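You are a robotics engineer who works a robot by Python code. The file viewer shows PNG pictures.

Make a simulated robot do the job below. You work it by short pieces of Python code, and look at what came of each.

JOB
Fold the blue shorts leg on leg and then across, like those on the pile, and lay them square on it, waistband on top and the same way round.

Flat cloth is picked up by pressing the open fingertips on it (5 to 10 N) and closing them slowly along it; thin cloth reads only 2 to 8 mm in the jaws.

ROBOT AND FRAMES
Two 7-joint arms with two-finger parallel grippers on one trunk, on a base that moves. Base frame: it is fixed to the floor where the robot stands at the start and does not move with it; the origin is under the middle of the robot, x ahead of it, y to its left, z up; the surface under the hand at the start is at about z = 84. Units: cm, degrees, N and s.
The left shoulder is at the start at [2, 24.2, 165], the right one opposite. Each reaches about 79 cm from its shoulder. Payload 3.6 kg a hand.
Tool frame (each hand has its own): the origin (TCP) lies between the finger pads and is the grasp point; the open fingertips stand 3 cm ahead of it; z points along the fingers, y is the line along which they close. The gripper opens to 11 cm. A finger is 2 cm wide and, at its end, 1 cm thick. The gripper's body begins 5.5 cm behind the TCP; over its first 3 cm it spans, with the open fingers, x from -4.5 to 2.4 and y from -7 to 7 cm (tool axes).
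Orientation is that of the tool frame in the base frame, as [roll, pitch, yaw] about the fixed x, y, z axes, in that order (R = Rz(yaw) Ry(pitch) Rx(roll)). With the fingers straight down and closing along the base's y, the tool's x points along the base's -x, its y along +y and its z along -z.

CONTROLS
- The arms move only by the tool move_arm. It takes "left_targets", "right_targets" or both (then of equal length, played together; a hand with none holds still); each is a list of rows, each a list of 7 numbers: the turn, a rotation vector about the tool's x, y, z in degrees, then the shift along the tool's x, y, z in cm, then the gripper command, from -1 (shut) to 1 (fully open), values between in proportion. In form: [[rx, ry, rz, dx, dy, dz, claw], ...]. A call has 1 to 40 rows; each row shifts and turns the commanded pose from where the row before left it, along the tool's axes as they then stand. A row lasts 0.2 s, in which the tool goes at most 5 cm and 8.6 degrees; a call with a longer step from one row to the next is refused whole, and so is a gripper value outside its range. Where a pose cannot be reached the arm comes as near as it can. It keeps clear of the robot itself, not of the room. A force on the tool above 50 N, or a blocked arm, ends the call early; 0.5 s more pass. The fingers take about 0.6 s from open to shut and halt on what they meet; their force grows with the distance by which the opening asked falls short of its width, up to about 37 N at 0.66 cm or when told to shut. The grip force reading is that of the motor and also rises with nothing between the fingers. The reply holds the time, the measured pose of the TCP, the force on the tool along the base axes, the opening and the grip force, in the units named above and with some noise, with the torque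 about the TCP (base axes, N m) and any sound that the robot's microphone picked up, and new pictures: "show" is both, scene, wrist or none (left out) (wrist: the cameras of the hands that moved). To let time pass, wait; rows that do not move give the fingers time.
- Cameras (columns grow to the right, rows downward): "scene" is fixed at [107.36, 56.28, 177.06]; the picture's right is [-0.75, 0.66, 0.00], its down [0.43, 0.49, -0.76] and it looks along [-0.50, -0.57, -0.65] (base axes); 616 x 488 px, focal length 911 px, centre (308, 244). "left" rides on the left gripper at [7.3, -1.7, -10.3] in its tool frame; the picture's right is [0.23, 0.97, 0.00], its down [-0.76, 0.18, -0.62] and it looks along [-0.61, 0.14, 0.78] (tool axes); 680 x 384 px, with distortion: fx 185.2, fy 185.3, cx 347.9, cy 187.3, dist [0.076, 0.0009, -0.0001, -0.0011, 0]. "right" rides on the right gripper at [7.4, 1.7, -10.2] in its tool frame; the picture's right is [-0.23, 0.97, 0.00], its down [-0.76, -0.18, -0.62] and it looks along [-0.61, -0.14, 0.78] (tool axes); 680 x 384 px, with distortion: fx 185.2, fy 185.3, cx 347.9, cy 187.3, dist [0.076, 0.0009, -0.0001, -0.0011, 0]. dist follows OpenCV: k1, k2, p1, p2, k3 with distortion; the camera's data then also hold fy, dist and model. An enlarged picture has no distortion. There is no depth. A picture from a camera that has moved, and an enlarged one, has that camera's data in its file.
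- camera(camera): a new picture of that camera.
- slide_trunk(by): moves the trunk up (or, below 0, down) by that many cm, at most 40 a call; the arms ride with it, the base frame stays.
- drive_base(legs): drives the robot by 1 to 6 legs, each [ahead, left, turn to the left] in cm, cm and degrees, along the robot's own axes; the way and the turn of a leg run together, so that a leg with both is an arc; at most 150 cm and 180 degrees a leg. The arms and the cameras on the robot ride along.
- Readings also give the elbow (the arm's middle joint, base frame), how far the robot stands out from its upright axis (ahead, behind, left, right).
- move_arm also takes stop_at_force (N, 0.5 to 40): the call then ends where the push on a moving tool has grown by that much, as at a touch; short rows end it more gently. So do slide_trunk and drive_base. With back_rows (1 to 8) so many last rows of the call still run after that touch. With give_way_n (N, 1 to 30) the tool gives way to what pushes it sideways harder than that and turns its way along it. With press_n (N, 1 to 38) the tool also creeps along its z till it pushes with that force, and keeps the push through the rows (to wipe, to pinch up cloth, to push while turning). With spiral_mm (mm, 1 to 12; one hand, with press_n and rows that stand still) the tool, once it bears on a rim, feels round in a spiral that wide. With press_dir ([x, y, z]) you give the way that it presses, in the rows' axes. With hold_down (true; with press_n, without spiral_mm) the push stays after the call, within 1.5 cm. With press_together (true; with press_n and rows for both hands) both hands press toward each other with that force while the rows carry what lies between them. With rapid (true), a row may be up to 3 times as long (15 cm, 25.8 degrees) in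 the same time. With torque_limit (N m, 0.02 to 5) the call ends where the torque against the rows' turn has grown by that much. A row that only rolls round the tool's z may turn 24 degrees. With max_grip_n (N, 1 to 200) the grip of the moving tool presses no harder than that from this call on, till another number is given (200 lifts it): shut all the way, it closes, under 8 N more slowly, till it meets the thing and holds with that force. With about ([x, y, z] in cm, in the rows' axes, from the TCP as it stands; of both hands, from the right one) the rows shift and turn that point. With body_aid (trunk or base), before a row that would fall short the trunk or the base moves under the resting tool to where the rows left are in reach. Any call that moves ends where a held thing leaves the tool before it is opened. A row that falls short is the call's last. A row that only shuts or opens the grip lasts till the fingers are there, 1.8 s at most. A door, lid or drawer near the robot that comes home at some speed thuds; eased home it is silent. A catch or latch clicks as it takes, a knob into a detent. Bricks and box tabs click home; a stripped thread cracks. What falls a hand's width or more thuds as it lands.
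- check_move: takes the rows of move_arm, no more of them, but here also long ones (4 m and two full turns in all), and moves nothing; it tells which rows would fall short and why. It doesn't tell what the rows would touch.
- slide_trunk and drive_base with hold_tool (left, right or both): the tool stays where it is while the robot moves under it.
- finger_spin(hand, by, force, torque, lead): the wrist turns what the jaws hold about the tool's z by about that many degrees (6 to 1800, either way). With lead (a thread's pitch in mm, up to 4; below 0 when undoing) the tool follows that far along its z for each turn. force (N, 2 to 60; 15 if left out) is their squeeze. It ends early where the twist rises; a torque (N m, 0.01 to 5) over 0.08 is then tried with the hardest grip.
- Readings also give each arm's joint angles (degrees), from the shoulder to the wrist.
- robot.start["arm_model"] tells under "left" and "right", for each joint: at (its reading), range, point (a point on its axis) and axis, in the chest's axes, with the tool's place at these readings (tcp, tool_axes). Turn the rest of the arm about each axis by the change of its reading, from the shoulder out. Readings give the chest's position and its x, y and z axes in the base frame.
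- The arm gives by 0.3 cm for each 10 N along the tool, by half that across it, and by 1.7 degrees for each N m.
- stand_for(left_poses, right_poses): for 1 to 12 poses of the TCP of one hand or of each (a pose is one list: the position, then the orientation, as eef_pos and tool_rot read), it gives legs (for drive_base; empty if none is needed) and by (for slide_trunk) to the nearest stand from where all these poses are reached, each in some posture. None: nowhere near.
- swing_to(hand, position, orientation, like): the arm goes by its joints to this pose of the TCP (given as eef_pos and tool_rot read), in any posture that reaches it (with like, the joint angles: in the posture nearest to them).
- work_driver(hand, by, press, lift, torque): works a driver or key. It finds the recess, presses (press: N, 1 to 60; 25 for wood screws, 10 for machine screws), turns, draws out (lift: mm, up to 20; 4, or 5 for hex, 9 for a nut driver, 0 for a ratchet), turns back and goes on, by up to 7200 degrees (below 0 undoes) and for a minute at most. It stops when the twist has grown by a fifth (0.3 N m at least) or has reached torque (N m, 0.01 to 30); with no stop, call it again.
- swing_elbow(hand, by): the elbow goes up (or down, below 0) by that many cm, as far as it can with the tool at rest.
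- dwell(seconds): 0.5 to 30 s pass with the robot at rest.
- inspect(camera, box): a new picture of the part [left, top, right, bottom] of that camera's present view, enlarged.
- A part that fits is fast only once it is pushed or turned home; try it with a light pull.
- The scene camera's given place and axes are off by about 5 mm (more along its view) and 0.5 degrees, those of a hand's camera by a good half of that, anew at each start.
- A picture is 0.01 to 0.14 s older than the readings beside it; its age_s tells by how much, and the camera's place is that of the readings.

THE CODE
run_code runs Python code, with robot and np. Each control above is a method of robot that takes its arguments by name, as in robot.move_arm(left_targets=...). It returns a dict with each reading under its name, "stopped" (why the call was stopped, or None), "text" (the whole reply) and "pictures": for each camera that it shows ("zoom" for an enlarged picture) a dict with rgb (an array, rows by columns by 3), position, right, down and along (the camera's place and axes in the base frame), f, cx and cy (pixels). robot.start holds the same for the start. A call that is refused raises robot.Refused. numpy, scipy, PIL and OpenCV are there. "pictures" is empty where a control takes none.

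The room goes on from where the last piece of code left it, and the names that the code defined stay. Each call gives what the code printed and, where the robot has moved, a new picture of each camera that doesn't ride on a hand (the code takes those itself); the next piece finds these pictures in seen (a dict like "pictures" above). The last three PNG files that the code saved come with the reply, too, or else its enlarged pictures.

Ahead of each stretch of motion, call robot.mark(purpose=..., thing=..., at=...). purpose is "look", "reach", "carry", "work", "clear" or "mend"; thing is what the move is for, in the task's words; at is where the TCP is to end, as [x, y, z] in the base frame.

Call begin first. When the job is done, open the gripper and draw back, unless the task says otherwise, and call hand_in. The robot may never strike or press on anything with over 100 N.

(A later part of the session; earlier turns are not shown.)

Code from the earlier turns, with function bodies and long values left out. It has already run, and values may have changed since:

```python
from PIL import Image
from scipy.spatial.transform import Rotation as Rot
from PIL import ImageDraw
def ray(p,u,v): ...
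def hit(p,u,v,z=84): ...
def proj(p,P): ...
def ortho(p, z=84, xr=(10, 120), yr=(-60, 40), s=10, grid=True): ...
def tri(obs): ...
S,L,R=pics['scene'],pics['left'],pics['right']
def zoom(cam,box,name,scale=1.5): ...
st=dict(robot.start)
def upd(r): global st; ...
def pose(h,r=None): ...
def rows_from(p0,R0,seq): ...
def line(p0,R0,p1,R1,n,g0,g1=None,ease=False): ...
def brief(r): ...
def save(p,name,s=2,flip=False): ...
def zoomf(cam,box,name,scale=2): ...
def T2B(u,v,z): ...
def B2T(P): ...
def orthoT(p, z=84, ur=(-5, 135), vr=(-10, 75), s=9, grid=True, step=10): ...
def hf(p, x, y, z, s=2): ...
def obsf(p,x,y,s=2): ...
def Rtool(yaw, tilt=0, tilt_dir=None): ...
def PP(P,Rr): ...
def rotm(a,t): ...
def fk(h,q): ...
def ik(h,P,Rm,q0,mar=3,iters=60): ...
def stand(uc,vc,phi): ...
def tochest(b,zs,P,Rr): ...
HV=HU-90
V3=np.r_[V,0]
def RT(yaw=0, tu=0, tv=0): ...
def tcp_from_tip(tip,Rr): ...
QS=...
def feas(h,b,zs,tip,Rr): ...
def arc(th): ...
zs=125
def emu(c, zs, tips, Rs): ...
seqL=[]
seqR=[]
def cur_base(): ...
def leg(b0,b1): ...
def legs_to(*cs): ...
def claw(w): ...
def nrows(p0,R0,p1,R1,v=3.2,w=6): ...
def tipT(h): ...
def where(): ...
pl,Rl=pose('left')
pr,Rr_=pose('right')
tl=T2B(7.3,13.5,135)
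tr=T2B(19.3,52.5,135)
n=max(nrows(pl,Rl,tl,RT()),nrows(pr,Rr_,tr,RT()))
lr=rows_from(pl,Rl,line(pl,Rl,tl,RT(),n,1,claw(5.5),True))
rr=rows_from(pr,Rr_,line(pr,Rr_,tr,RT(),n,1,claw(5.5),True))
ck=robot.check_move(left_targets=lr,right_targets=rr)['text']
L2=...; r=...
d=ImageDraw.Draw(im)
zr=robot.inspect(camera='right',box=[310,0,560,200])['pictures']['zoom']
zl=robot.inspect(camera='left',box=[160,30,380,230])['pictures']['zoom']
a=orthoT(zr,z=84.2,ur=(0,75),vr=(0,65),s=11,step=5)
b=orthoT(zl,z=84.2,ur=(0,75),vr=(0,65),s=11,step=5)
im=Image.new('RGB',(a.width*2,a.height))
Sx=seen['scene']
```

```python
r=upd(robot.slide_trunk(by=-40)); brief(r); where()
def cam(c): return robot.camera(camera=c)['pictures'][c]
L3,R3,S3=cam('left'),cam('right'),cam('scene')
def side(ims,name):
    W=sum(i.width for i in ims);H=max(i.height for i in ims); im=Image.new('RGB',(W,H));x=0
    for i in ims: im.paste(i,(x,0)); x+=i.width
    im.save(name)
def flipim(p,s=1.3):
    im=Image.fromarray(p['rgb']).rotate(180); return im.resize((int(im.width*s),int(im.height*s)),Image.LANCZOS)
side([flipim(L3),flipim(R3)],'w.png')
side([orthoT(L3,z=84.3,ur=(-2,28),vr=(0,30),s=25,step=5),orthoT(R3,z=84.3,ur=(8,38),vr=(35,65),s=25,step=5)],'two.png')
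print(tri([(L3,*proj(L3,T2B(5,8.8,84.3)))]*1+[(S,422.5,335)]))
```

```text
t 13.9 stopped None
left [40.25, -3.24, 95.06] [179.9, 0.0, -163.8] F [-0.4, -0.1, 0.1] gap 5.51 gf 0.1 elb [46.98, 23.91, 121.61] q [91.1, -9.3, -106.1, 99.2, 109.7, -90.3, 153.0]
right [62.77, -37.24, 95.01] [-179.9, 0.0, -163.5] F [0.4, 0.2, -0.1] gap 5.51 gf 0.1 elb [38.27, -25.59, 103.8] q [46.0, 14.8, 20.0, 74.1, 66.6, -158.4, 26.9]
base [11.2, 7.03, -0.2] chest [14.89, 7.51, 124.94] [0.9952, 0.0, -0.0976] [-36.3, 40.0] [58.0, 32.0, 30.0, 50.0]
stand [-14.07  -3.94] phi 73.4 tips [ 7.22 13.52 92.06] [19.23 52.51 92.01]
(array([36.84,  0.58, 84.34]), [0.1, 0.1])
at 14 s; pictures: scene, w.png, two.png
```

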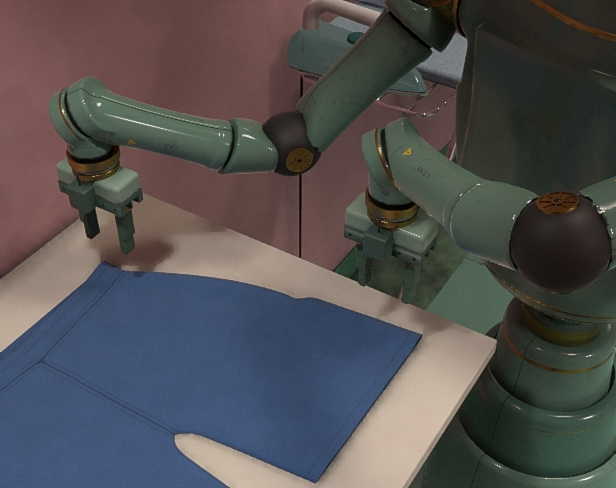

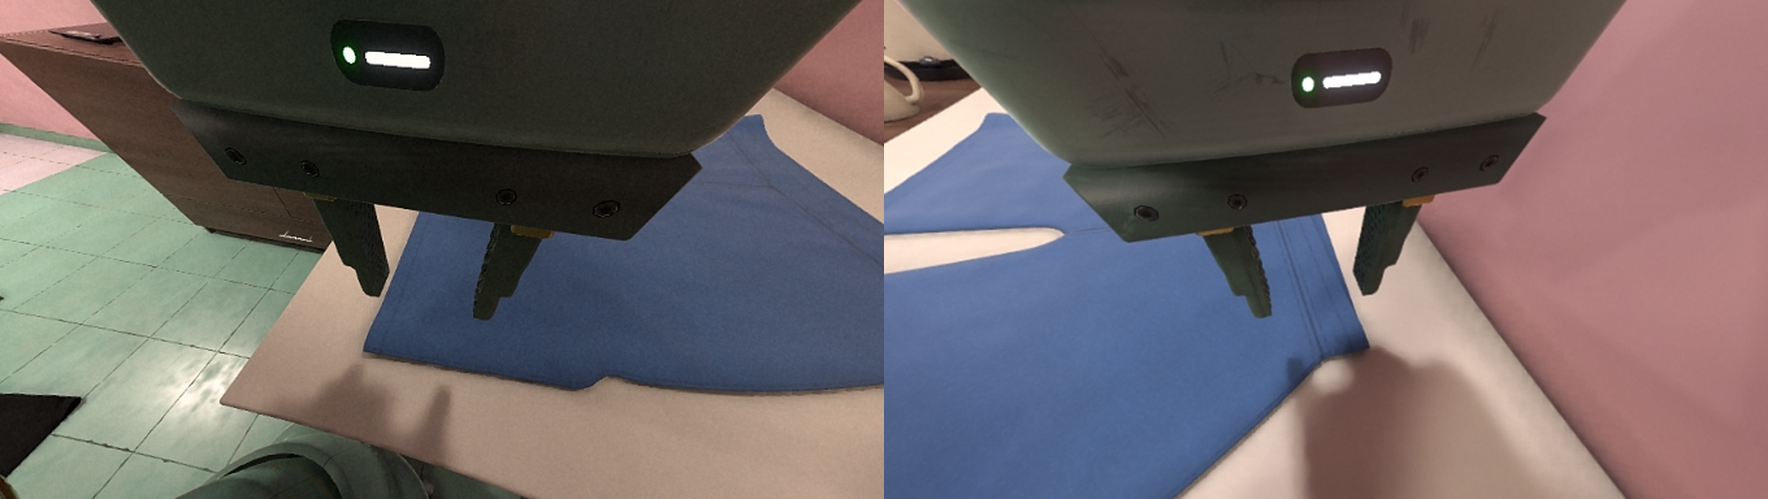

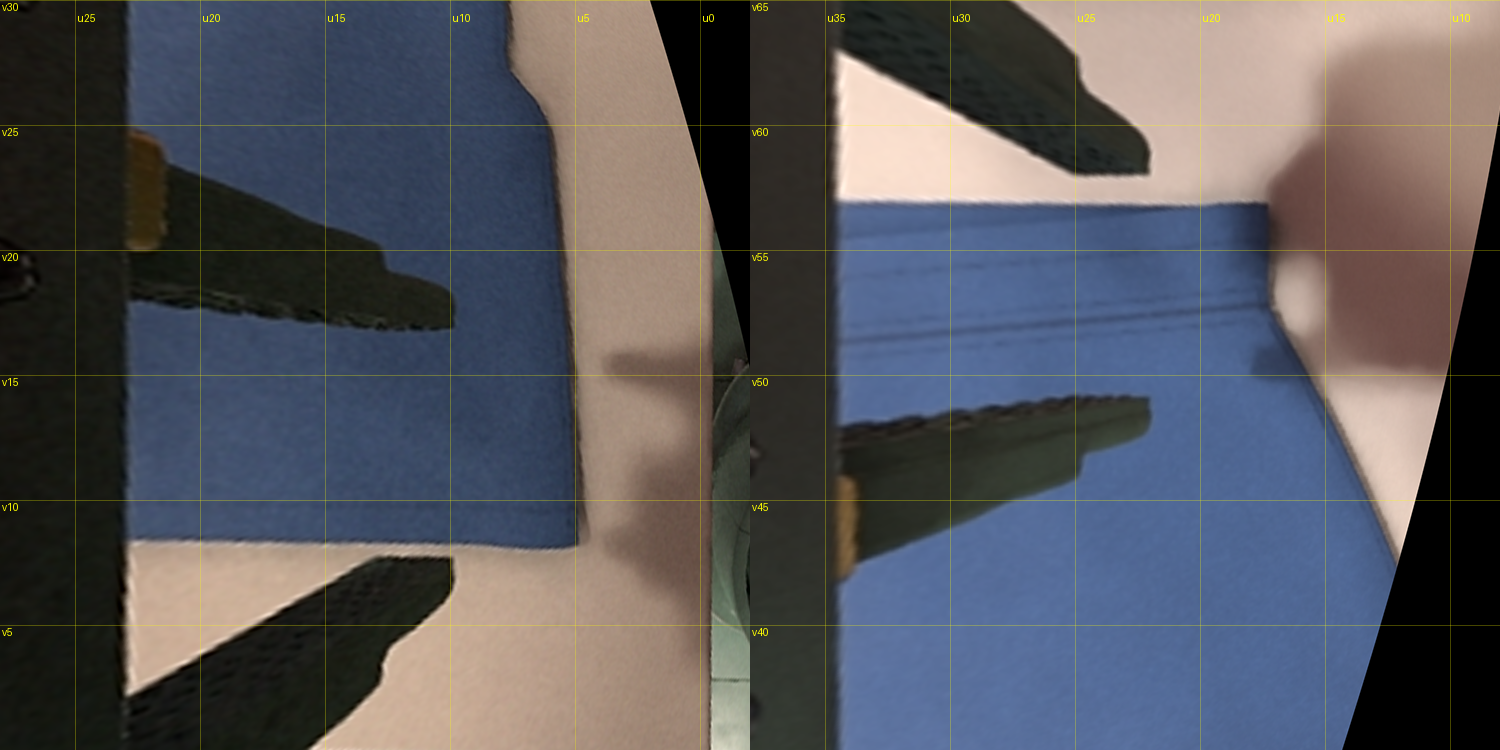

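```python
def cur_base():
    c=np.array(st['chest position']);ax=np.array(st['chest axes'])
    p=c-36.3*ax[2]; return np.array([p[0],p[1],np.degrees(np.arctan2(-ax[1][0],ax[1][1]))])
def go(L=None,Rr=None,check=True,**kw):
    a={}
    if L is not None: a['left_targets']=rows_from(*pose('left'),L)
    if Rr is not None: a['right_targets']=rows_from(*pose('right'),Rr)
    if check:
        ck=robot.check_move(**a)['text']
        if 'every row is in reach' not in ck: print('NOT MOVED:',ck); return None
    r=upd(robot.move_arm(**a,**kw)); print('stopped',r['stopped']); return r
def tp(u,v,z,Rr): return tcp_from_tip(T2B(u,v,z),Rr)
where()
g=claw(5.5)
robot.mark(purpose='reach',thing='blue shorts, hem and waist corners of the near leg',at=tp(7,12.7,84,RT()).tolist())
r=go(line(*pose('left'),tp(7.0,12.7,85.2,RT()),RT(),4,g,ease=True),line(*pose('right'),tp(19.3,52.3,85.2,RT()),RT(),4,g,ease=True))
if r:
    brief(r); where()
    def pinch_seq(h,w0,shift,nwait=6,nclose=10,nend=2):
        p,Rr=pose(h); s=[(p,Rr,claw(w0))]*nwait
        s+=[(p+np.array(shift)*(i/nclose),Rr,claw(w0*(1-i/nclose))) for i in range(1,nclose+1)]
        return s+[s[-1]]*nend
    robot.mark(purpose='work',thing='blue shorts: pinch the two corners',at=tp(7,14.5,84,RT()).tolist())
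    r=go(pinch_seq('left',5.5,1.8*V3),pinch_seq('right',5.5,-1.8*V3),press_n=7,show='wrist')
    if r:
        print(r['text']); where()
        side([flipim(r['pictures']['left']),flipim(r['pictures']['right'])],'w.png')
```

```text
stand [-17.47  -4.95] phi 73.6 tips [ 7.22 13.52 92.06] [19.23 52.51 92.01]
stopped None
t 15.3 stopped None
left [39.8, -2.53, 88.14] [179.9, 0.0, -163.8] F [-0.6, -0.3, 0.4] gap 5.51 gf 0.1 elb [46.21, 24.01, 116.89] q [82.7, -9.3, -112.2, 95.2, 99.5, -85.3, 150.5]
right [62.77, -37.09, 88.21] [-179.9, 0.0, -163.5] F [0.2, 0.1, 0.2] gap 5.51 gf 0.1 elb [35.71, -27.89, 102.39] q [40.1, 20.1, 10.6, 67.4, 59.4, -133.3, 15.0]
base [11.2, 7.03, -0.2] chest [14.88, 7.5, 124.94] [0.9952, 0.0, -0.0975] [-36.3, 40.0] [57.0, 32.0, 30.0, 50.0]
stand [-17.47  -4.94] phi 73.6 tips [ 6.99 12.72 85.14] [19.27 52.37 85.21]
stopped None
time: 19.1
left_eef_pos: [40.23, -4.19, 87.17]
left_tool_rot: [180.0, 0.1, -163.3]
left_contact_force: [0.0, 1.1, 5.2]
left_mean force: [-0.63, 1.22, 7.27]
left_moment: [0.07, -0.07, 0.01]
left_finger_gap: 0.59
left_finger_force: 7.8
left_joint angles: [80.7, -12.2, -112.2, 89.5, 99.5, -84.9, 148.3]
left_elbow: [45.5, 22.5, 115.97]
right_eef_pos: [62.31, -35.36, 87.61]
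right_tool_rot: [-179.6, 0.1, -163.7]
right_contact_force: [0.1, -1.0, 8.2]
right_mean force: [0.58, -1.48, 6.76]
right_moment: [-0.03, -0.02, -0.04]
right_finger_gap: 0.52
right_finger_force: 37.2
right_joint angles: [38.0, 18.2, 10.5, 70.6, 59.0, -134.0, 17.2]
right_elbow: [35.01, -26.91, 101.4]
left joints allow a turn about the tool's z of: [320.0, -20.0]
right joints allow a turn about the tool's z of: [190.0, -200.0]
trunk travel left (down, up): [-36.3, 40.0]
robot x, y, heading: [11.19, 7.03, -0.2]
stands out: [57.0, 32.0, 30.0, 48.0]
chest position: [14.79, 7.55, 124.95]
chest axes: [[0.9953, -0.0001, -0.0967], [0.0001, 1.0, -0.0003], [0.0967, 0.0003, 0.9953]]
stand [-17.52  -4.99] phi 73.6 tips [ 6.94 14.44 84.17] [19.32 50.59 84.61]
at 19 s; pictures: scene, w.png
```

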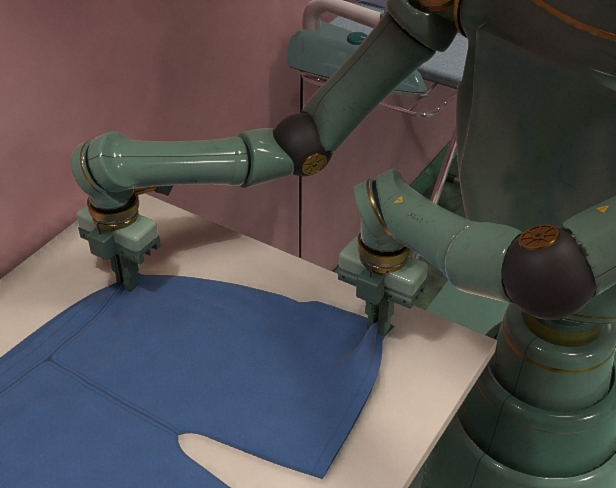

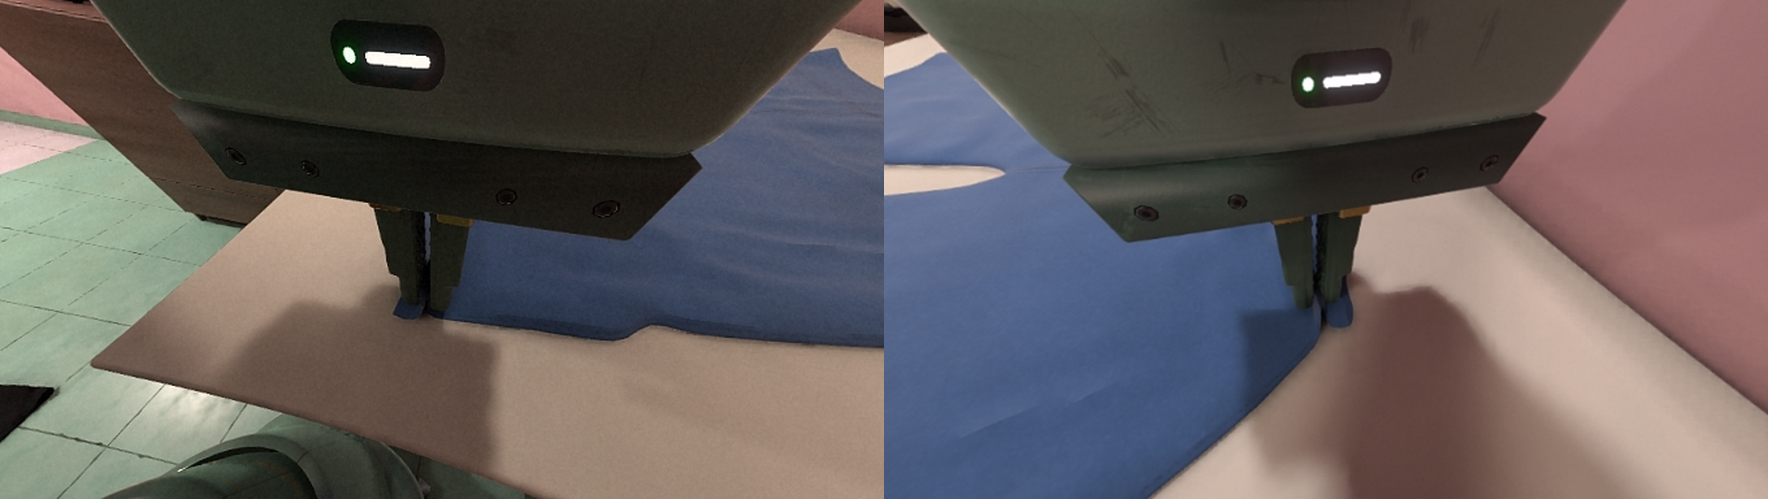

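```python
UC=36.8
def arcs(th):
    t=np.radians(th)
    return T2B(UC-29.7*np.cos(t),14.7,84.3+26.5*np.sin(t)),T2B(UC-17.4*np.cos(t),50.4,84.6+15.2*np.sin(t))
Ls=[];Rs=[]
n=13
for i in range(1,n+1):
    t=i/n; t=0.5*t+0.5*(3*t*t-2*t**3); th=65*t; Rr=RT(0,0,28*t)
    H,W=arcs(th); Ls.append((tcp_from_tip(H,Rr),Rr,-1)); Rs.append((tcp_from_tip(W,Rr),Rr,-1))
Ls=[(*pose('left'),-1)]+Ls; Rs=[(*pose('right'),-1)]+Rs
robot.mark(purpose='work',thing='blue shorts: fold leg on leg',at=Ls[-1][0].tolist())
r=go(Ls,Rs,show='wrist')
if r:
    brief(r); where(); side([flipim(r['pictures']['left']),flipim(r['pictures']['right'])],'w.png'); save(cam('scene'),'s.png',1.8)
```

```text
stopped None
t 23.0 stopped None
left [56.51, 1.76, 110.65] [-151.7, -0.2, -163.8] F [-2.1, 0.6, -0.9] gap 0.55 gf 7.7 elb [47.42, 38.48, 124.8] q [95.2, 17.9, -84.6, 100.6, 108.8, -79.5, 122.2]
right [71.63, -31.03, 100.71] [-152.6, -0.2, -163.3] F [-0.1, 0.5, 0.2] gap 0.48 gf 37.3 elb [42.0, -23.39, 107.41] q [55.7, 13.4, -9.2, 67.8, 41.4, -137.4, 28.2]
base [11.2, 7.03, -0.2] chest [14.93, 7.51, 124.91] [0.9952, 0.0, -0.098] [-36.3, 40.0] [64.0, 32.0, 37.0, 41.0]
stand [-17.44  -4.94] phi 73.6 tips [ 24.22  14.75 108.01] [29.48 50.43 98.05]
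at 23 s; pictures: scene, w.png, s.png
```

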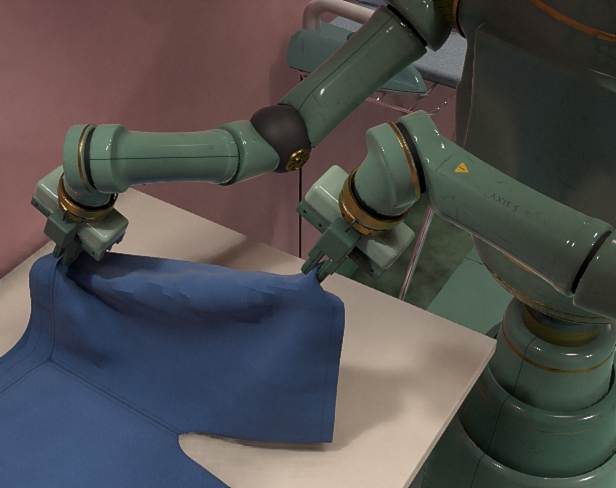

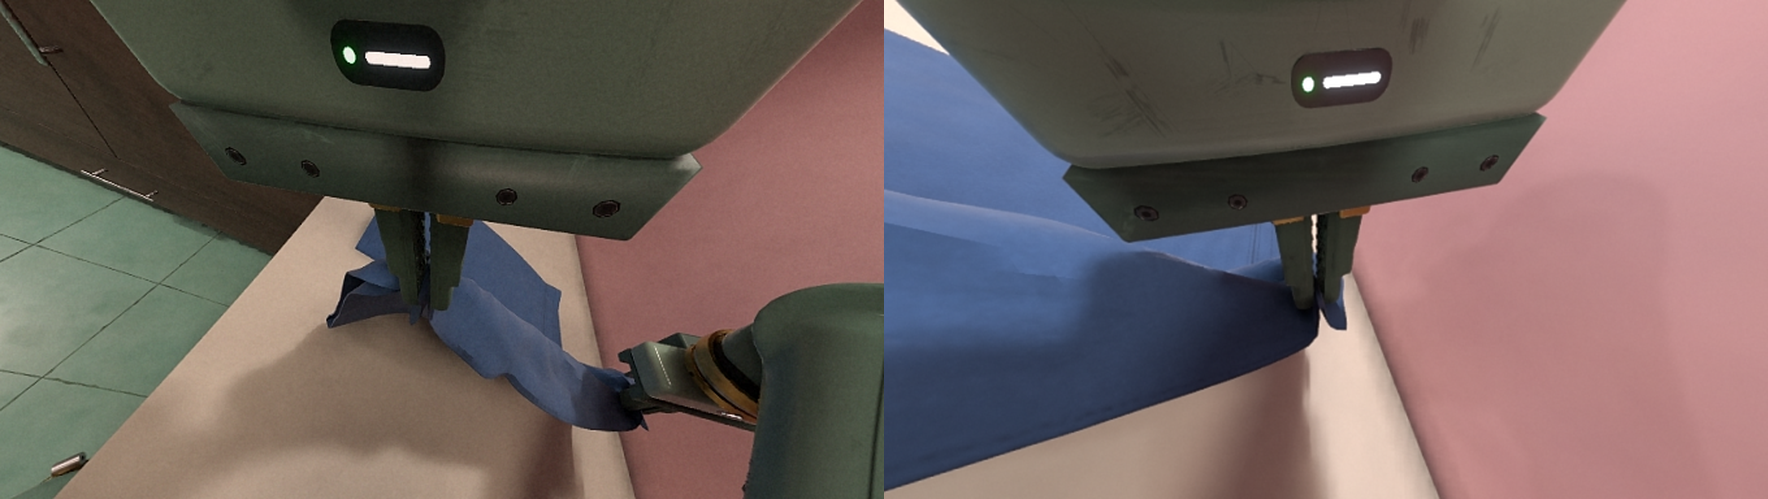

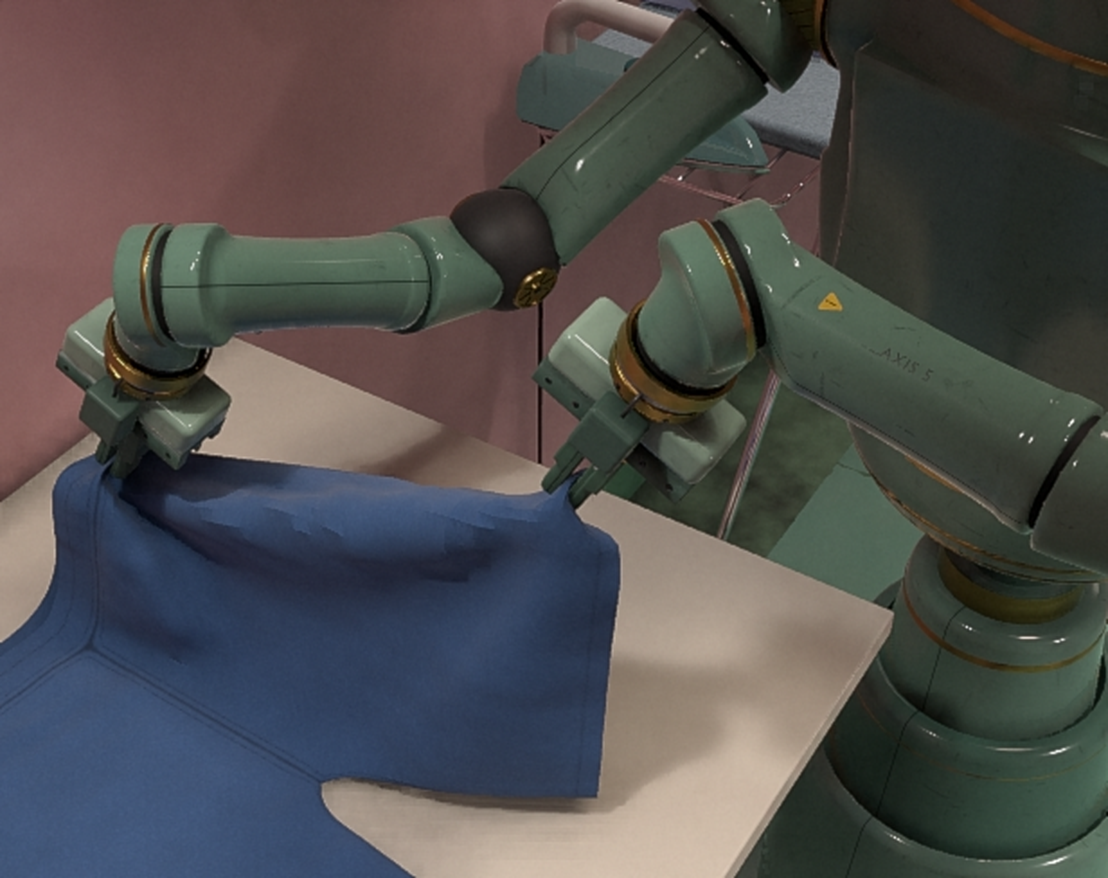

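```python
def tochest(b,zs,P,Rr,bow=5.6):
    Rc=Rot.from_euler('z',b[2],degrees=True)*Rot.from_euler('y',bow,degrees=True)
    c=np.array([b[0],b[1],0])+Rot.from_euler('z',b[2],degrees=True).apply([36.3*np.sin(np.radians(bow)),0,0])+[0,0,zs]
    return Rc.inv().apply(np.array(P)-c),(Rc.inv()*Rr).as_matrix()
QS['left']=[st['left_joint angles'],[60,-15,-80,60,100,-100,60]]; QS['right']=[st['right_joint angles'],[60,0,-40,40,80,-100,60]]
for c in [(-11,-13.5,63),(-3,-17,57),(4,-17,55),(8,-17,55),(12,-17,53),(20,-17,53),(28,-17,53),(32,-17,53),(36,-17,53)]:
    b=stand(*c); s=''
    for th,tu,tv in [(65,0,28),(90,0,28),(105,0,28),(115,0,28),(115,-15,28),(130,-20,28),(150,-30,25),(178,-30,20),(178,-45,25)]:
        H,W=arcs(th)
        s+=' %4.1f/%4.1f'%(feas('left',b,125,H,RT(0,tu,tv))[1],feas('right',b,125,W,RT(0,tu,tv))[1])
    print(c,s)
```

```text
(-11, -13.5, 63)   0.0/ 0.0  0.0/ 1.1  0.0/ 4.1  0.0/ 6.1  1.3/ 9.4  6.2/13.4 13.6/19.3 18.7/22.7 21.8/25.9
(-3, -17, 57)   0.0/ 0.0  0.0/ 0.0  0.0/ 2.1  0.0/ 4.0  0.0/ 7.2  1.1/11.1  8.2/16.9 13.3/20.3 16.3/23.5
(4, -17, 55)   0.0/ 0.0  0.0/ 0.0  0.0/ 0.0  0.0/ 0.2  0.0/ 3.4  0.0/ 7.2  3.5/13.0  8.6/16.4 11.6/19.5
(8, -17, 55)   0.0/ 0.0  0.0/ 0.0  0.0/ 0.0  0.0/ 0.0  0.0/ 1.0  0.0/ 4.7  1.3/10.4  6.4/13.8  9.4/17.0
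(12, -17, 53)   0.5/ 0.0  0.0/ 0.0  0.0/ 0.0  0.0/ 0.0  0.0/ 0.0  0.0/ 2.9  0.0/ 8.6  3.7/12.0  6.6/15.1
(20, -17, 53)   3.7/ 0.0  0.0/ 0.0  0.0/ 0.0  0.0/ 0.0  0.0/ 0.0  0.0/ 0.0  0.0/ 3.8  0.0/ 7.3  2.6/10.4
(28, -17, 53)   8.5/ 0.0  0.6/ 0.0  0.0/ 0.0  0.0/ 0.0  0.0/ 0.0  0.0/ 0.0  0.0/ 0.0  0.0/ 2.8  0.0/ 5.9
(32, -17, 53)  11.0/ 0.0  2.4/ 0.0  0.0/ 0.0  0.0/ 0.0  0.0/ 0.0  0.0/ 0.0  0.0/ 0.0  0.0/ 0.7  0.0/ 3.7
(36, -17, 53)  13.2/ 0.0  4.5/ 0.0  1.1/ 0.0  0.2/ 0.0  0.0/ 0.0  0.0/ 0.0  0.0/ 0.0  0.0/ 0.0  0.0/ 1.7
at 23 s; pictures: none, as the robot has not moved
```

```python
robot.mark(purpose='work',thing='blue shorts: fold leg on leg',at=st['left_eef_pos'])
lg=legs_to((-11,-13.5,63),(-3,-17,57),(9,-17,54)); print(lg)
r=upd(robot.drive_base(legs=lg,hold_tool='both')); brief(r); where()
print(r['text'][:300])
side([flipim(cam('left')),flipim(cam('right'))],'w.png')
```

```text
[[2.8246718675064533, 10.350842384938355, -10.599999999999994], [5.180570043634122, 7.034302629360076, -6.000000000000001], [9.890644048172623, 6.79765132261543, -3.0000000000000004]]
t 32.0 stopped None
left [56.5, 1.88, 110.72] [-151.9, 0.2, -163.9] F [-1.4, 1.0, -0.1] gap 0.55 gf 7.2 elb [60.52, 30.79, 147.1] q [147.7, -16.2, -116.7, 113.0, 105.1, -31.0, 172.1]
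right [71.54, -30.92, 100.74] [-152.4, 0.1, -163.3] F [0.4, 0.1, 0.5] gap 0.48 gf 36.5 elb [44.7, -15.61, 103.3] q [42.1, 22.9, -5.6, 90.7, 54.8, -139.1, 12.3]
base [33.28, 26.87, -18.9] chest [36.45, 25.5, 124.95] [0.9387, -0.3306, -0.0973] [-36.3, 40.0] [59.0, 32.0, 31.0, 45.0]
stand [  8.83 -17.19] phi 54.2 tips [ 24.26  14.62 108.07] [29.44 50.31 98.08]
time: 32.0
left_eef_pos: [56.5, 1.88, 110.72]
left_tool_rot: [-151.9, 0.2, -163.9]
left_contact_force: [-1.4, 1.0, -0.1]
left_moment: [-0.12, -0.17, 0.08]
left_finger_gap: 0.55
left_finger_force: 7.2
left_joint angles: [147.7, -16.2, -116.7, 113.0, 105.1, -31.0, 172.1]
left_elbow: [60.52, 30.79, 147
at 32 s; pictures: scene, w.png
```

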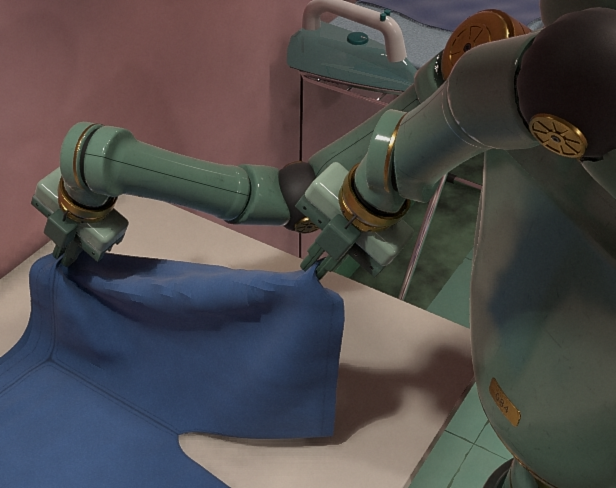

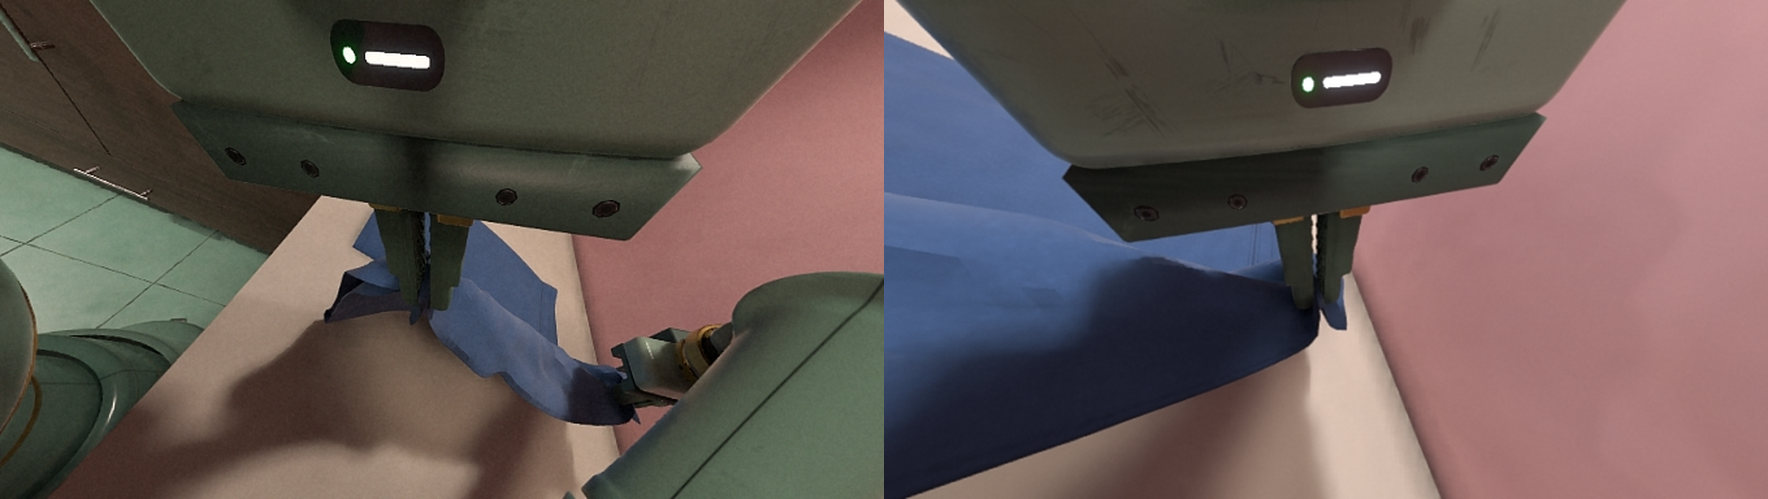

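```python
def arcseq(th0,th1,tu0,tu1,tv0,tv1,n,f=arcs):
    Ls=[];Rs=[]
    for i in range(1,n+1):
        t=i/n; t=0.5*t+0.5*(3*t*t-2*t**3); th=th0+(th1-th0)*t; Rr=RT(0,tu0+(tu1-tu0)*t,tv0+(tv1-tv0)*t)
        H,W=f(th); Ls.append((tcp_from_tip(H,Rr),Rr,-1)); Rs.append((tcp_from_tip(W,Rr),Rr,-1))
    return Ls,Rs
Ls,Rs=arcseq(65,112,0,-12,28,28,10)
robot.mark(purpose='work',thing='blue shorts: fold leg on leg',at=Ls[-1][0].tolist())
r=go(Ls,Rs,show='wrist')
if r:
    brief(r); where(); side([flipim(r['pictures']['left']),flipim(r['pictures']['right'])],'w.png'); save(cam('scene'),'s.png',1.8)
```

```text
stopped None
t 34.7 stopped None
left [79.71, 8.57, 111.4] [-151.9, -10.4, -166.4] F [-1.9, 1.0, -0.6] gap 0.55 gf 7.1 elb [75.91, 45.8, 134.9] q [117.3, 19.7, -113.4, 93.6, 130.1, -52.0, 112.9]
right [85.38, -26.99, 101.27] [-151.9, -10.4, -166.3] F [0.1, 0.3, 0.7] gap 0.48 gf 37.0 elb [58.19, -10.09, 117.39] q [77.2, 6.7, -29.6, 28.1, 37.1, -111.8, 6.2]
base [33.27, 26.87, -18.9] chest [36.46, 25.49, 124.95] [0.9387, -0.3306, -0.0974] [-36.3, 40.0] [72.0, 32.0, 39.0, 36.0]
stand [  8.84 -17.18] phi 54.2 tips [ 47.87  14.73 108.8 ] [43.27 50.44 98.67]
at 35 s; pictures: scene, w.png, s.png
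```

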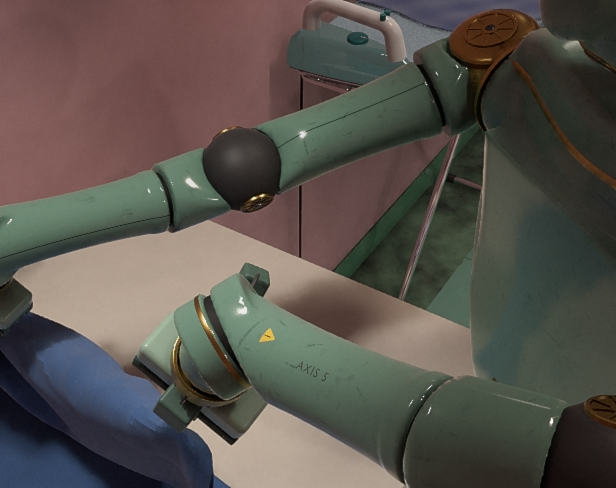

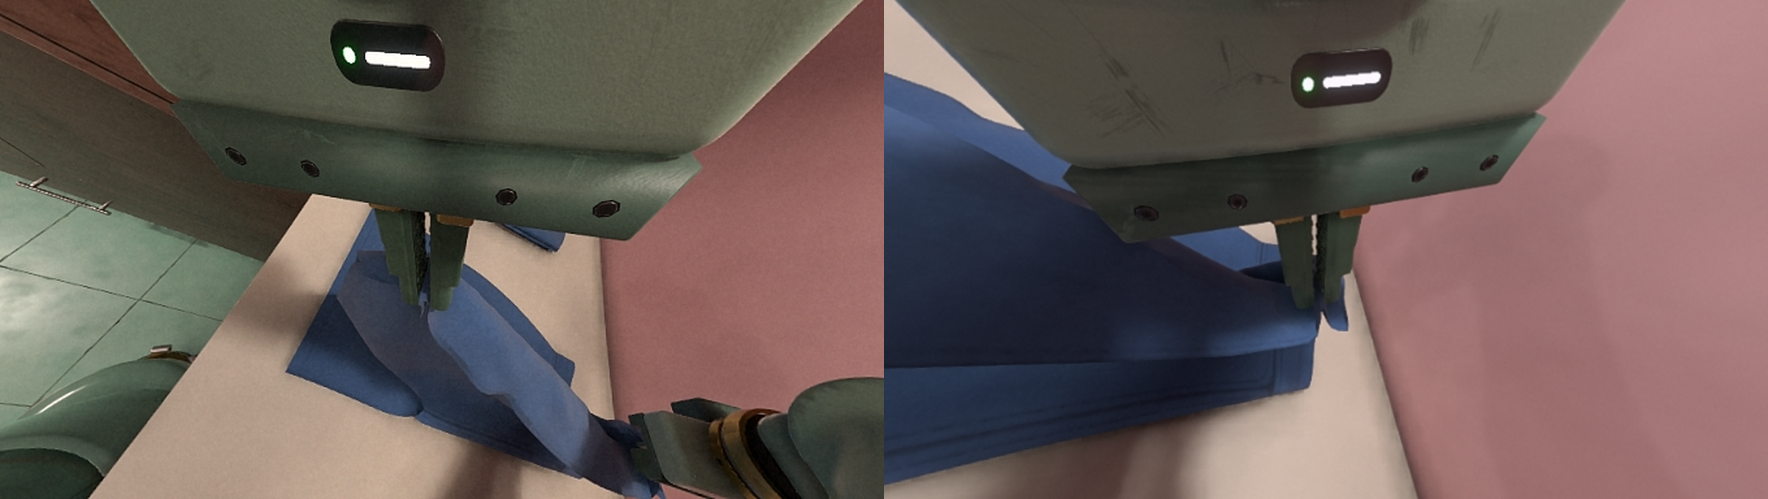

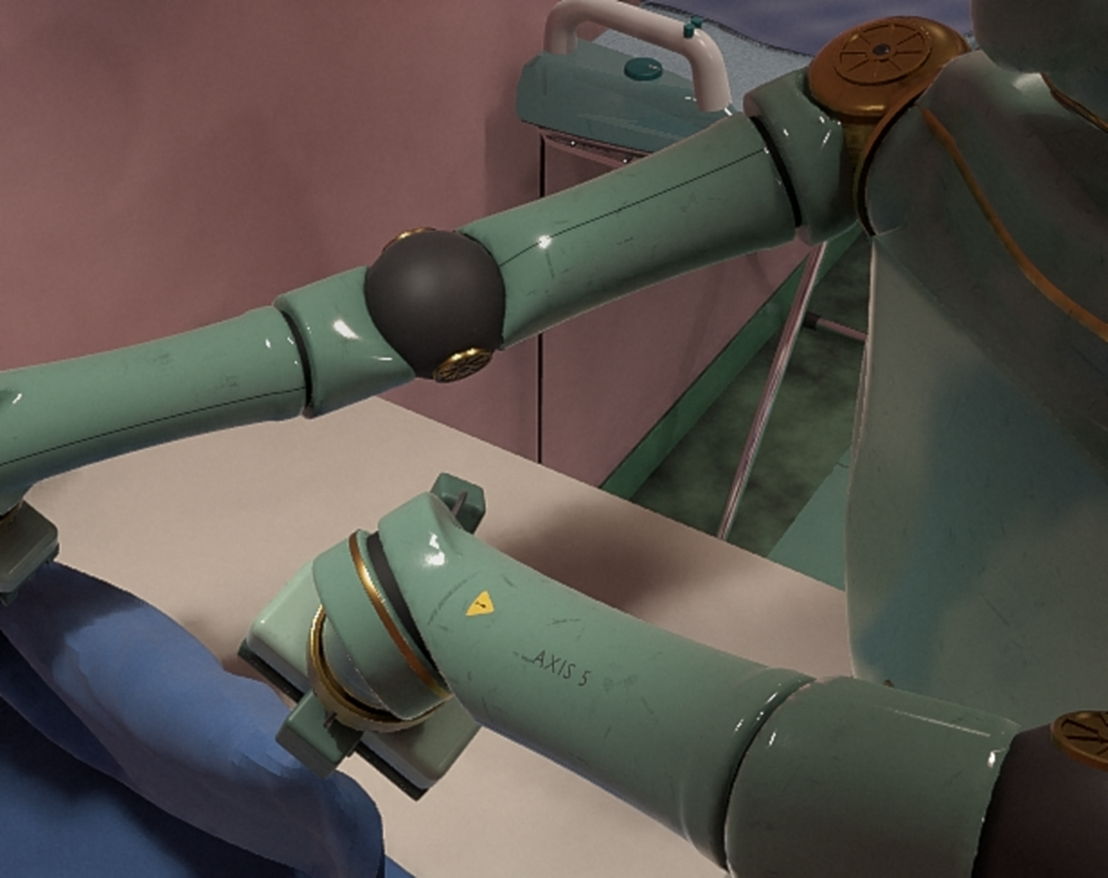

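```python
QS['left']=[st['left_joint angles'],[140,-15,-116,100,105,-40,150]]; QS['right']=[st['right_joint angles'],[60,0,-40,40,80,-100,60]]
for c in [(34,-16,54),(35,-15.5,54),(36,-16,54),(36,-15.5,57),(38,-16,52),(38,-15.5,55)]:
    b=stand(*c); s=''
    for th,tu,tv in [(112,-12,28),(130,-25,28),(150,-40,25),(175,-40,20),(175,-50,20),(175,-55,30),(175,-60,40)]:
        H,W=arcs(th)
        s+=' %4.1f/%4.1f'%(feas('left',b,125,H,RT(0,tu,tv))[1],feas('right',b,125,W,RT(0,tu,tv))[1])
    print(c,s)
zl=robot.inspect(camera='left',box=[250,0,520,230])['pictures']['zoom']; save(zl,'zl.png',2,True)
orthoT(zl,z=84.2,ur=(25,75),vr=(0,65),s=14,step=5).save('o.png')
```

```text
(34, -16, 54)   0.0/ 0.0  0.0/ 0.0  0.0/ 0.0  0.0/ 1.2  0.0/ 3.7  0.0/ 3.7  0.0/ 3.9
(35, -15.5, 54)   0.0/ 0.0  0.0/ 0.0  0.0/ 0.0  0.0/ 0.4  0.0/ 2.9  0.0/ 3.0  0.0/ 3.2
(36, -16, 54)   0.0/ 0.0  0.0/ 0.0  0.0/ 0.0  0.0/ 0.2  0.0/ 2.6  0.0/ 2.7  0.0/ 2.9
(36, -15.5, 57)   0.0/ 0.0  0.0/ 0.0  0.0/ 0.0  0.0/ 0.0  0.0/ 1.6  0.0/ 1.7  0.0/ 1.9
(38, -16, 52)   0.0/ 0.0  0.0/ 0.0  0.0/ 0.0  0.0/ 0.0  0.0/ 2.2  0.0/ 2.2  0.0/ 2.4
(38, -15.5, 55)   0.0/ 0.0  0.0/ 0.0  0.0/ 0.0  0.0/ 0.0  0.0/ 1.2  0.0/ 1.2  0.0/ 1.4
at 36 s; pictures: zl.png, o.png
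```

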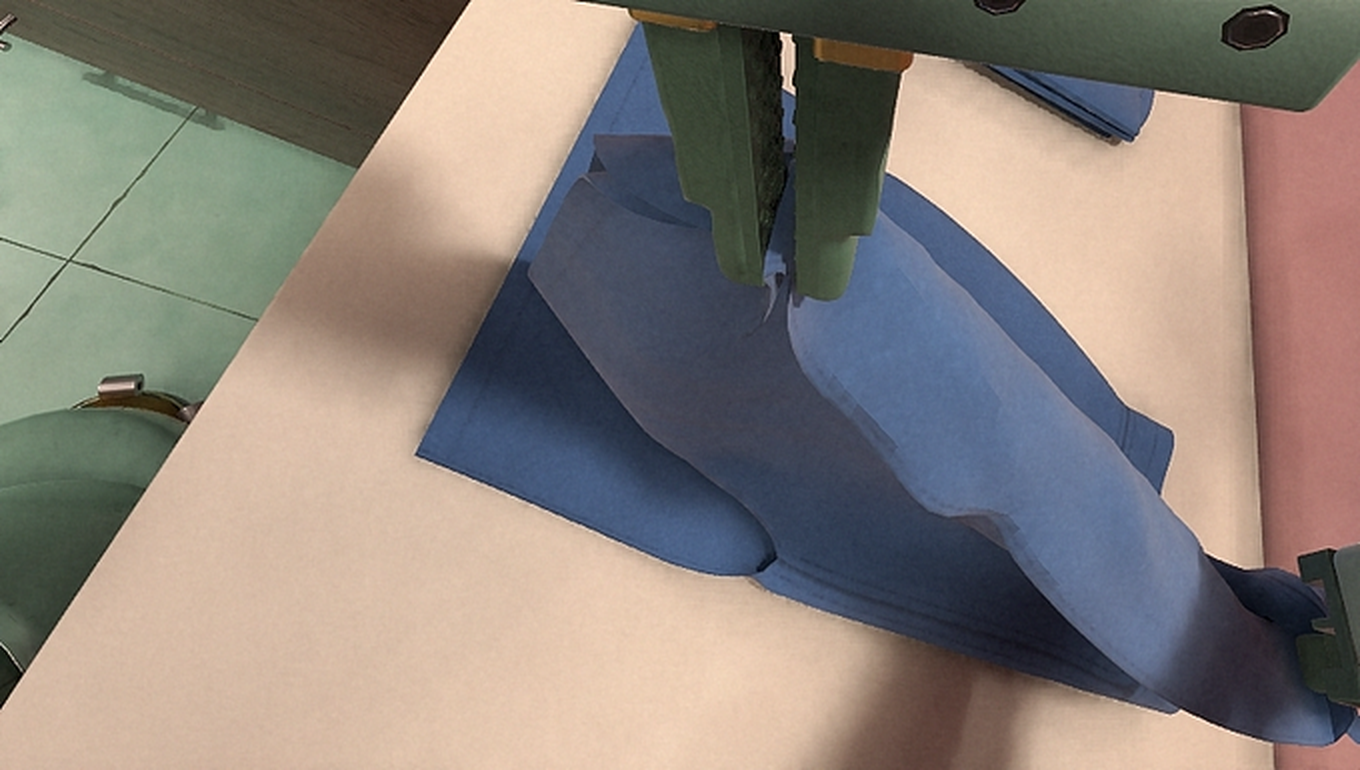

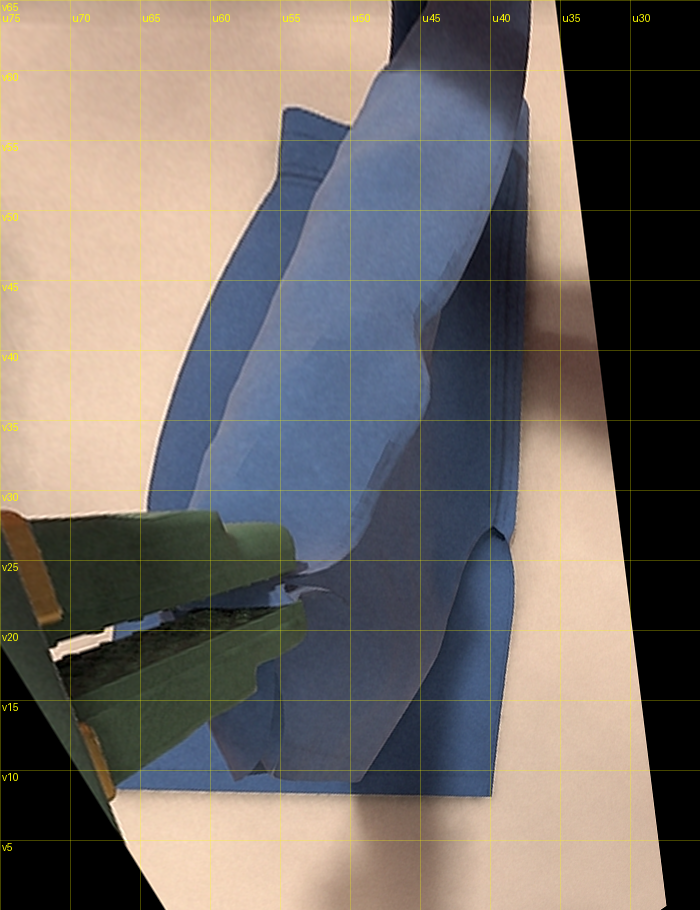

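```python
def path(h,wps,g=-1,v=2.6,w=5,ns=None):
    # wps: list of (tipT, rotation); fingertips run along straight pieces
    p,Rr=pose(h); tip=p+Rr.apply([0,0,3.]); out=[]
    for k,wp in enumerate(wps):
        t1=T2B(*wp[0]);R1=wp[1]; g1=wp[2] if len(wp)>2 else g
        n=ns[k] if ns else nrows(tip,Rr,t1,R1,v,w)
        out+=[(tcp_from_tip(a,b),b,c) for a,b,c in line(tip,Rr,t1,R1,n,g,g1)]
        tip,Rr,g=t1,R1,g1
    return out
Ls=path('left',[((40.0,14.5,108.8),RT(0,-28,28)),((40.0,14.5,108.6),RT(0,-28,28))],ns=[6,2])
Rs=path('right',[((41.5,50.3,98.8),RT(0,-14,28)),((41.5,50.3,98.8),RT(0,-14,28))],ns=[6,2])
robot.mark(purpose='work',thing='blue shorts: fold leg on leg',at=Ls[-1][0].tolist())
r=go(Ls,Rs)
if r:
    brief(r); where()
    zl=robot.inspect(camera='left',box=[230,20,520,250])['pictures']['zoom']; save(zl,'zl.png',2,True); print(B2T(zl['position']))
    orthoT(zl,z=84.2,ur=(25,75),vr=(0,65),s=14,step=5).save('o.png')
```

```text
stopped None
t 37.6 stopped None
left [72.91, 6.68, 111.04] [-152.1, -25.2, -169.9] F [-0.6, 1.9, -0.8] gap 0.55 gf 7.2 elb [76.71, 45.02, 132.08] q [111.2, 19.1, -107.2, 95.9, 139.7, -52.6, 111.6]
right [83.79, -27.27, 101.39] [-151.9, -12.7, -166.8] F [-0.2, -0.1, 0.2] gap 0.48 gf 37.4 elb [57.19, -10.9, 115.4] q [73.3, 8.5, -26.8, 36.3, 38.7, -120.7, 9.2]
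base [33.28, 26.87, -18.9] chest [36.5, 25.51, 124.95] [0.9387, -0.3306, -0.0977] [-36.3, 40.0] [70.0, 32.0, 38.0, 37.0]
stand [  8.87 -17.18] phi 54.2 tips [ 40.08  14.51 108.64] [41.55 50.25 98.81]
[ 39.26   9.75 123.11]
at 38 s; pictures: scene, zl.png, o.png
```

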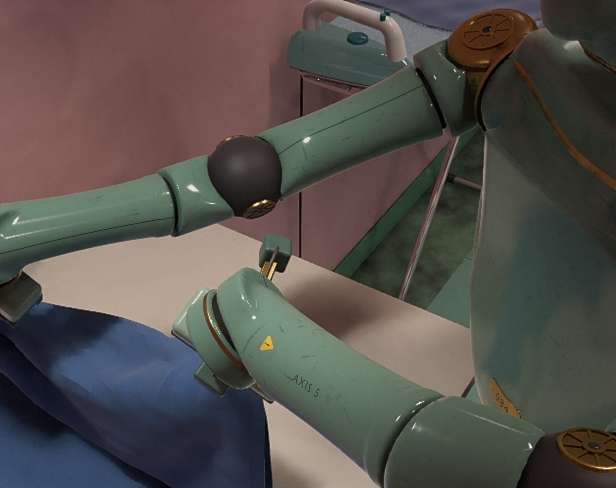

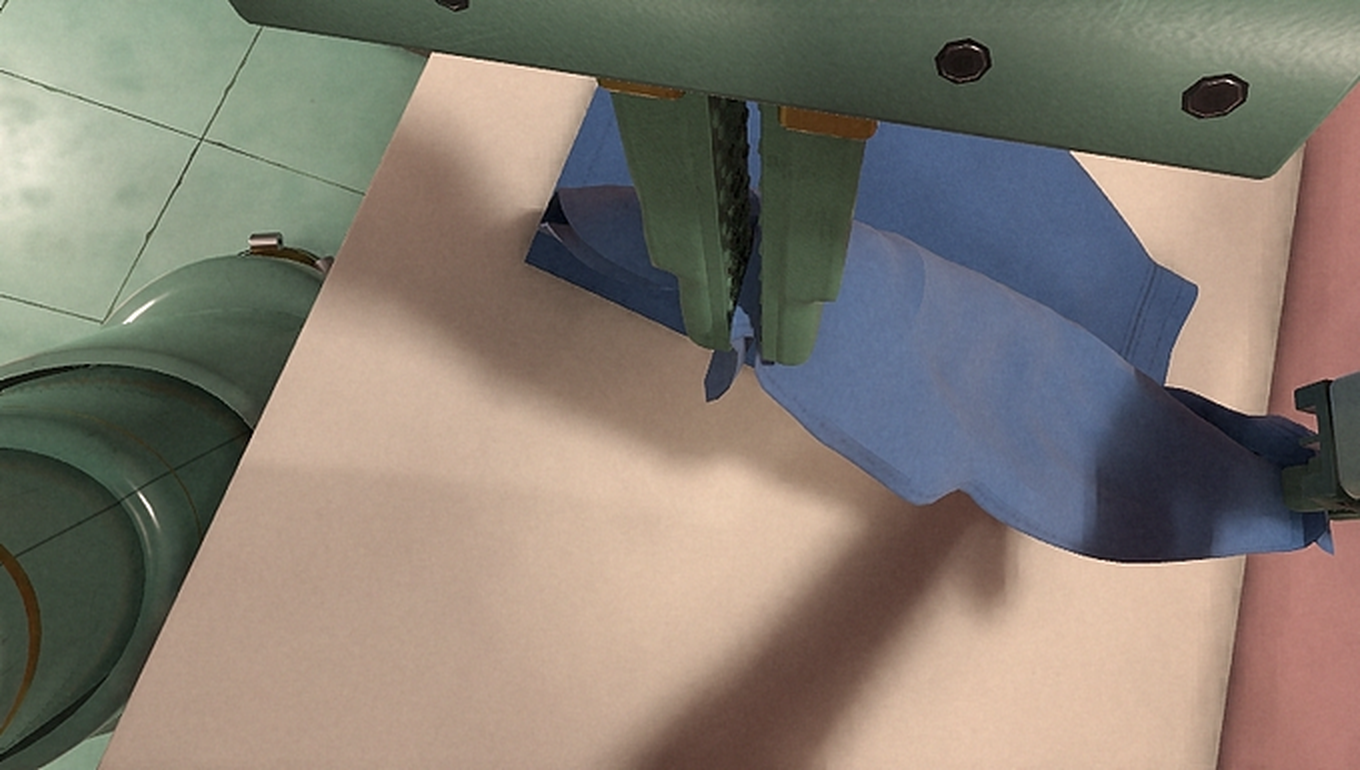

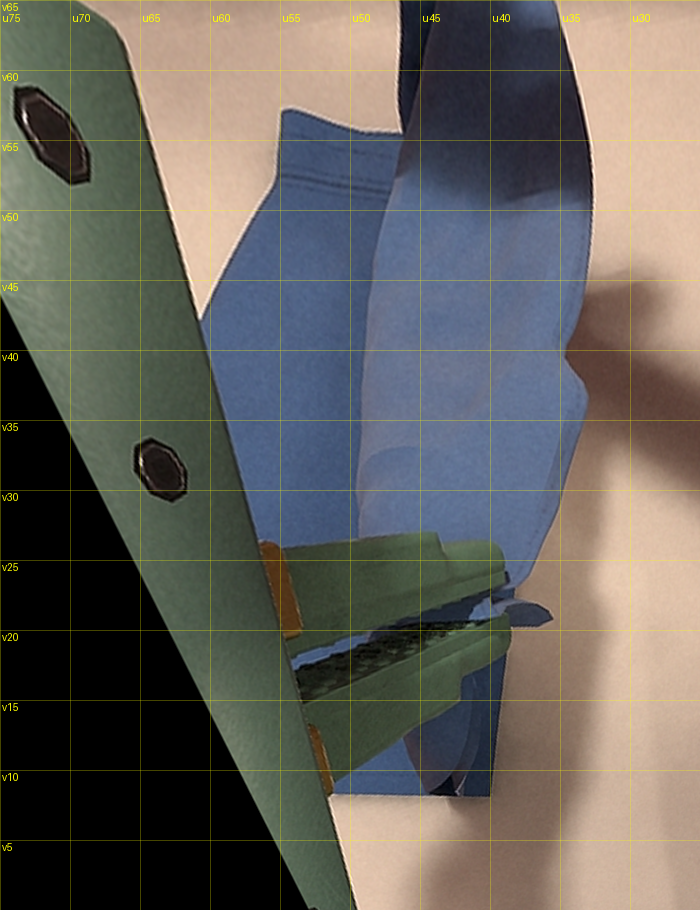

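```python
Ls=path('left',[((38.3,14.5,107.6),RT(0,-30,28)),((39.0,14.5,105.0),RT(0,-33,28)),((46.5,14.5,100.8),RT(0,-40,26))],ns=[2,2,5])
Rs=path('right',[((42.3,50.3,97.3),RT(0,-14,28))],ns=[9])
robot.mark(purpose='work',thing='blue shorts: fold leg on leg',at=Ls[-1][0].tolist())
r=go(Ls,Rs)
if r:
    where()
    zl=robot.inspect(camera='left',box=[230,20,520,250])['pictures']['zoom']; save(zl,'zl0.png',1.5,True)
    lg=legs_to((36,-15.8,57)); print(lg)
    r=upd(robot.drive_base(legs=lg,hold_tool='both')); brief(r); where()
    zl=robot.inspect(camera='left',box=[230,20,520,250])['pictures']['zoom']
    orthoT(zl,z=84.2,ur=(25,75),vr=(0,65),s=14,step=5).save('o.png')
    side([flipim(cam('left')),flipim(cam('right'))],'w.png')
```

```text
stopped None
stand [  8.86 -17.19] phi 54.2 tips [ 46.5   14.47 100.85] [42.34 50.34 97.32]
[[23.176683166569493, 14.188072231596355, 2.7971273627725886]]
t 46.2 stopped None
left [79.56, 8.42, 103.04] [-154.0, -37.1, -172.3] F [-0.8, 2.4, -0.7] gap 0.55 gf 7.0 elb [100.89, 43.3, 123.9] q [95.2, 0.6, -104.6, 105.4, 110.1, -38.6, 139.4]
right [84.56, -27.11, 99.88] [-152.0, -12.5, -166.4] F [0.0, 0.1, 0.3] gap 0.48 gf 37.3 elb [66.69, -5.79, 98.17] q [25.1, 19.0, 17.9, 110.6, 58.2, -165.1, 9.5]
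base [59.42, 33.03, -16.3] chest [62.96, 31.95, 124.95] [0.9541, -0.2832, -0.0974] [-36.3, 40.0] [46.0, 32.0, 30.0, 53.0]
stand [ 35.99 -15.75] phi 57.1 tips [ 46.42  14.5  100.89] [42.35 50.32 97.29]
at 46 s; pictures: scene, zl0.png, o.png, w.png
```

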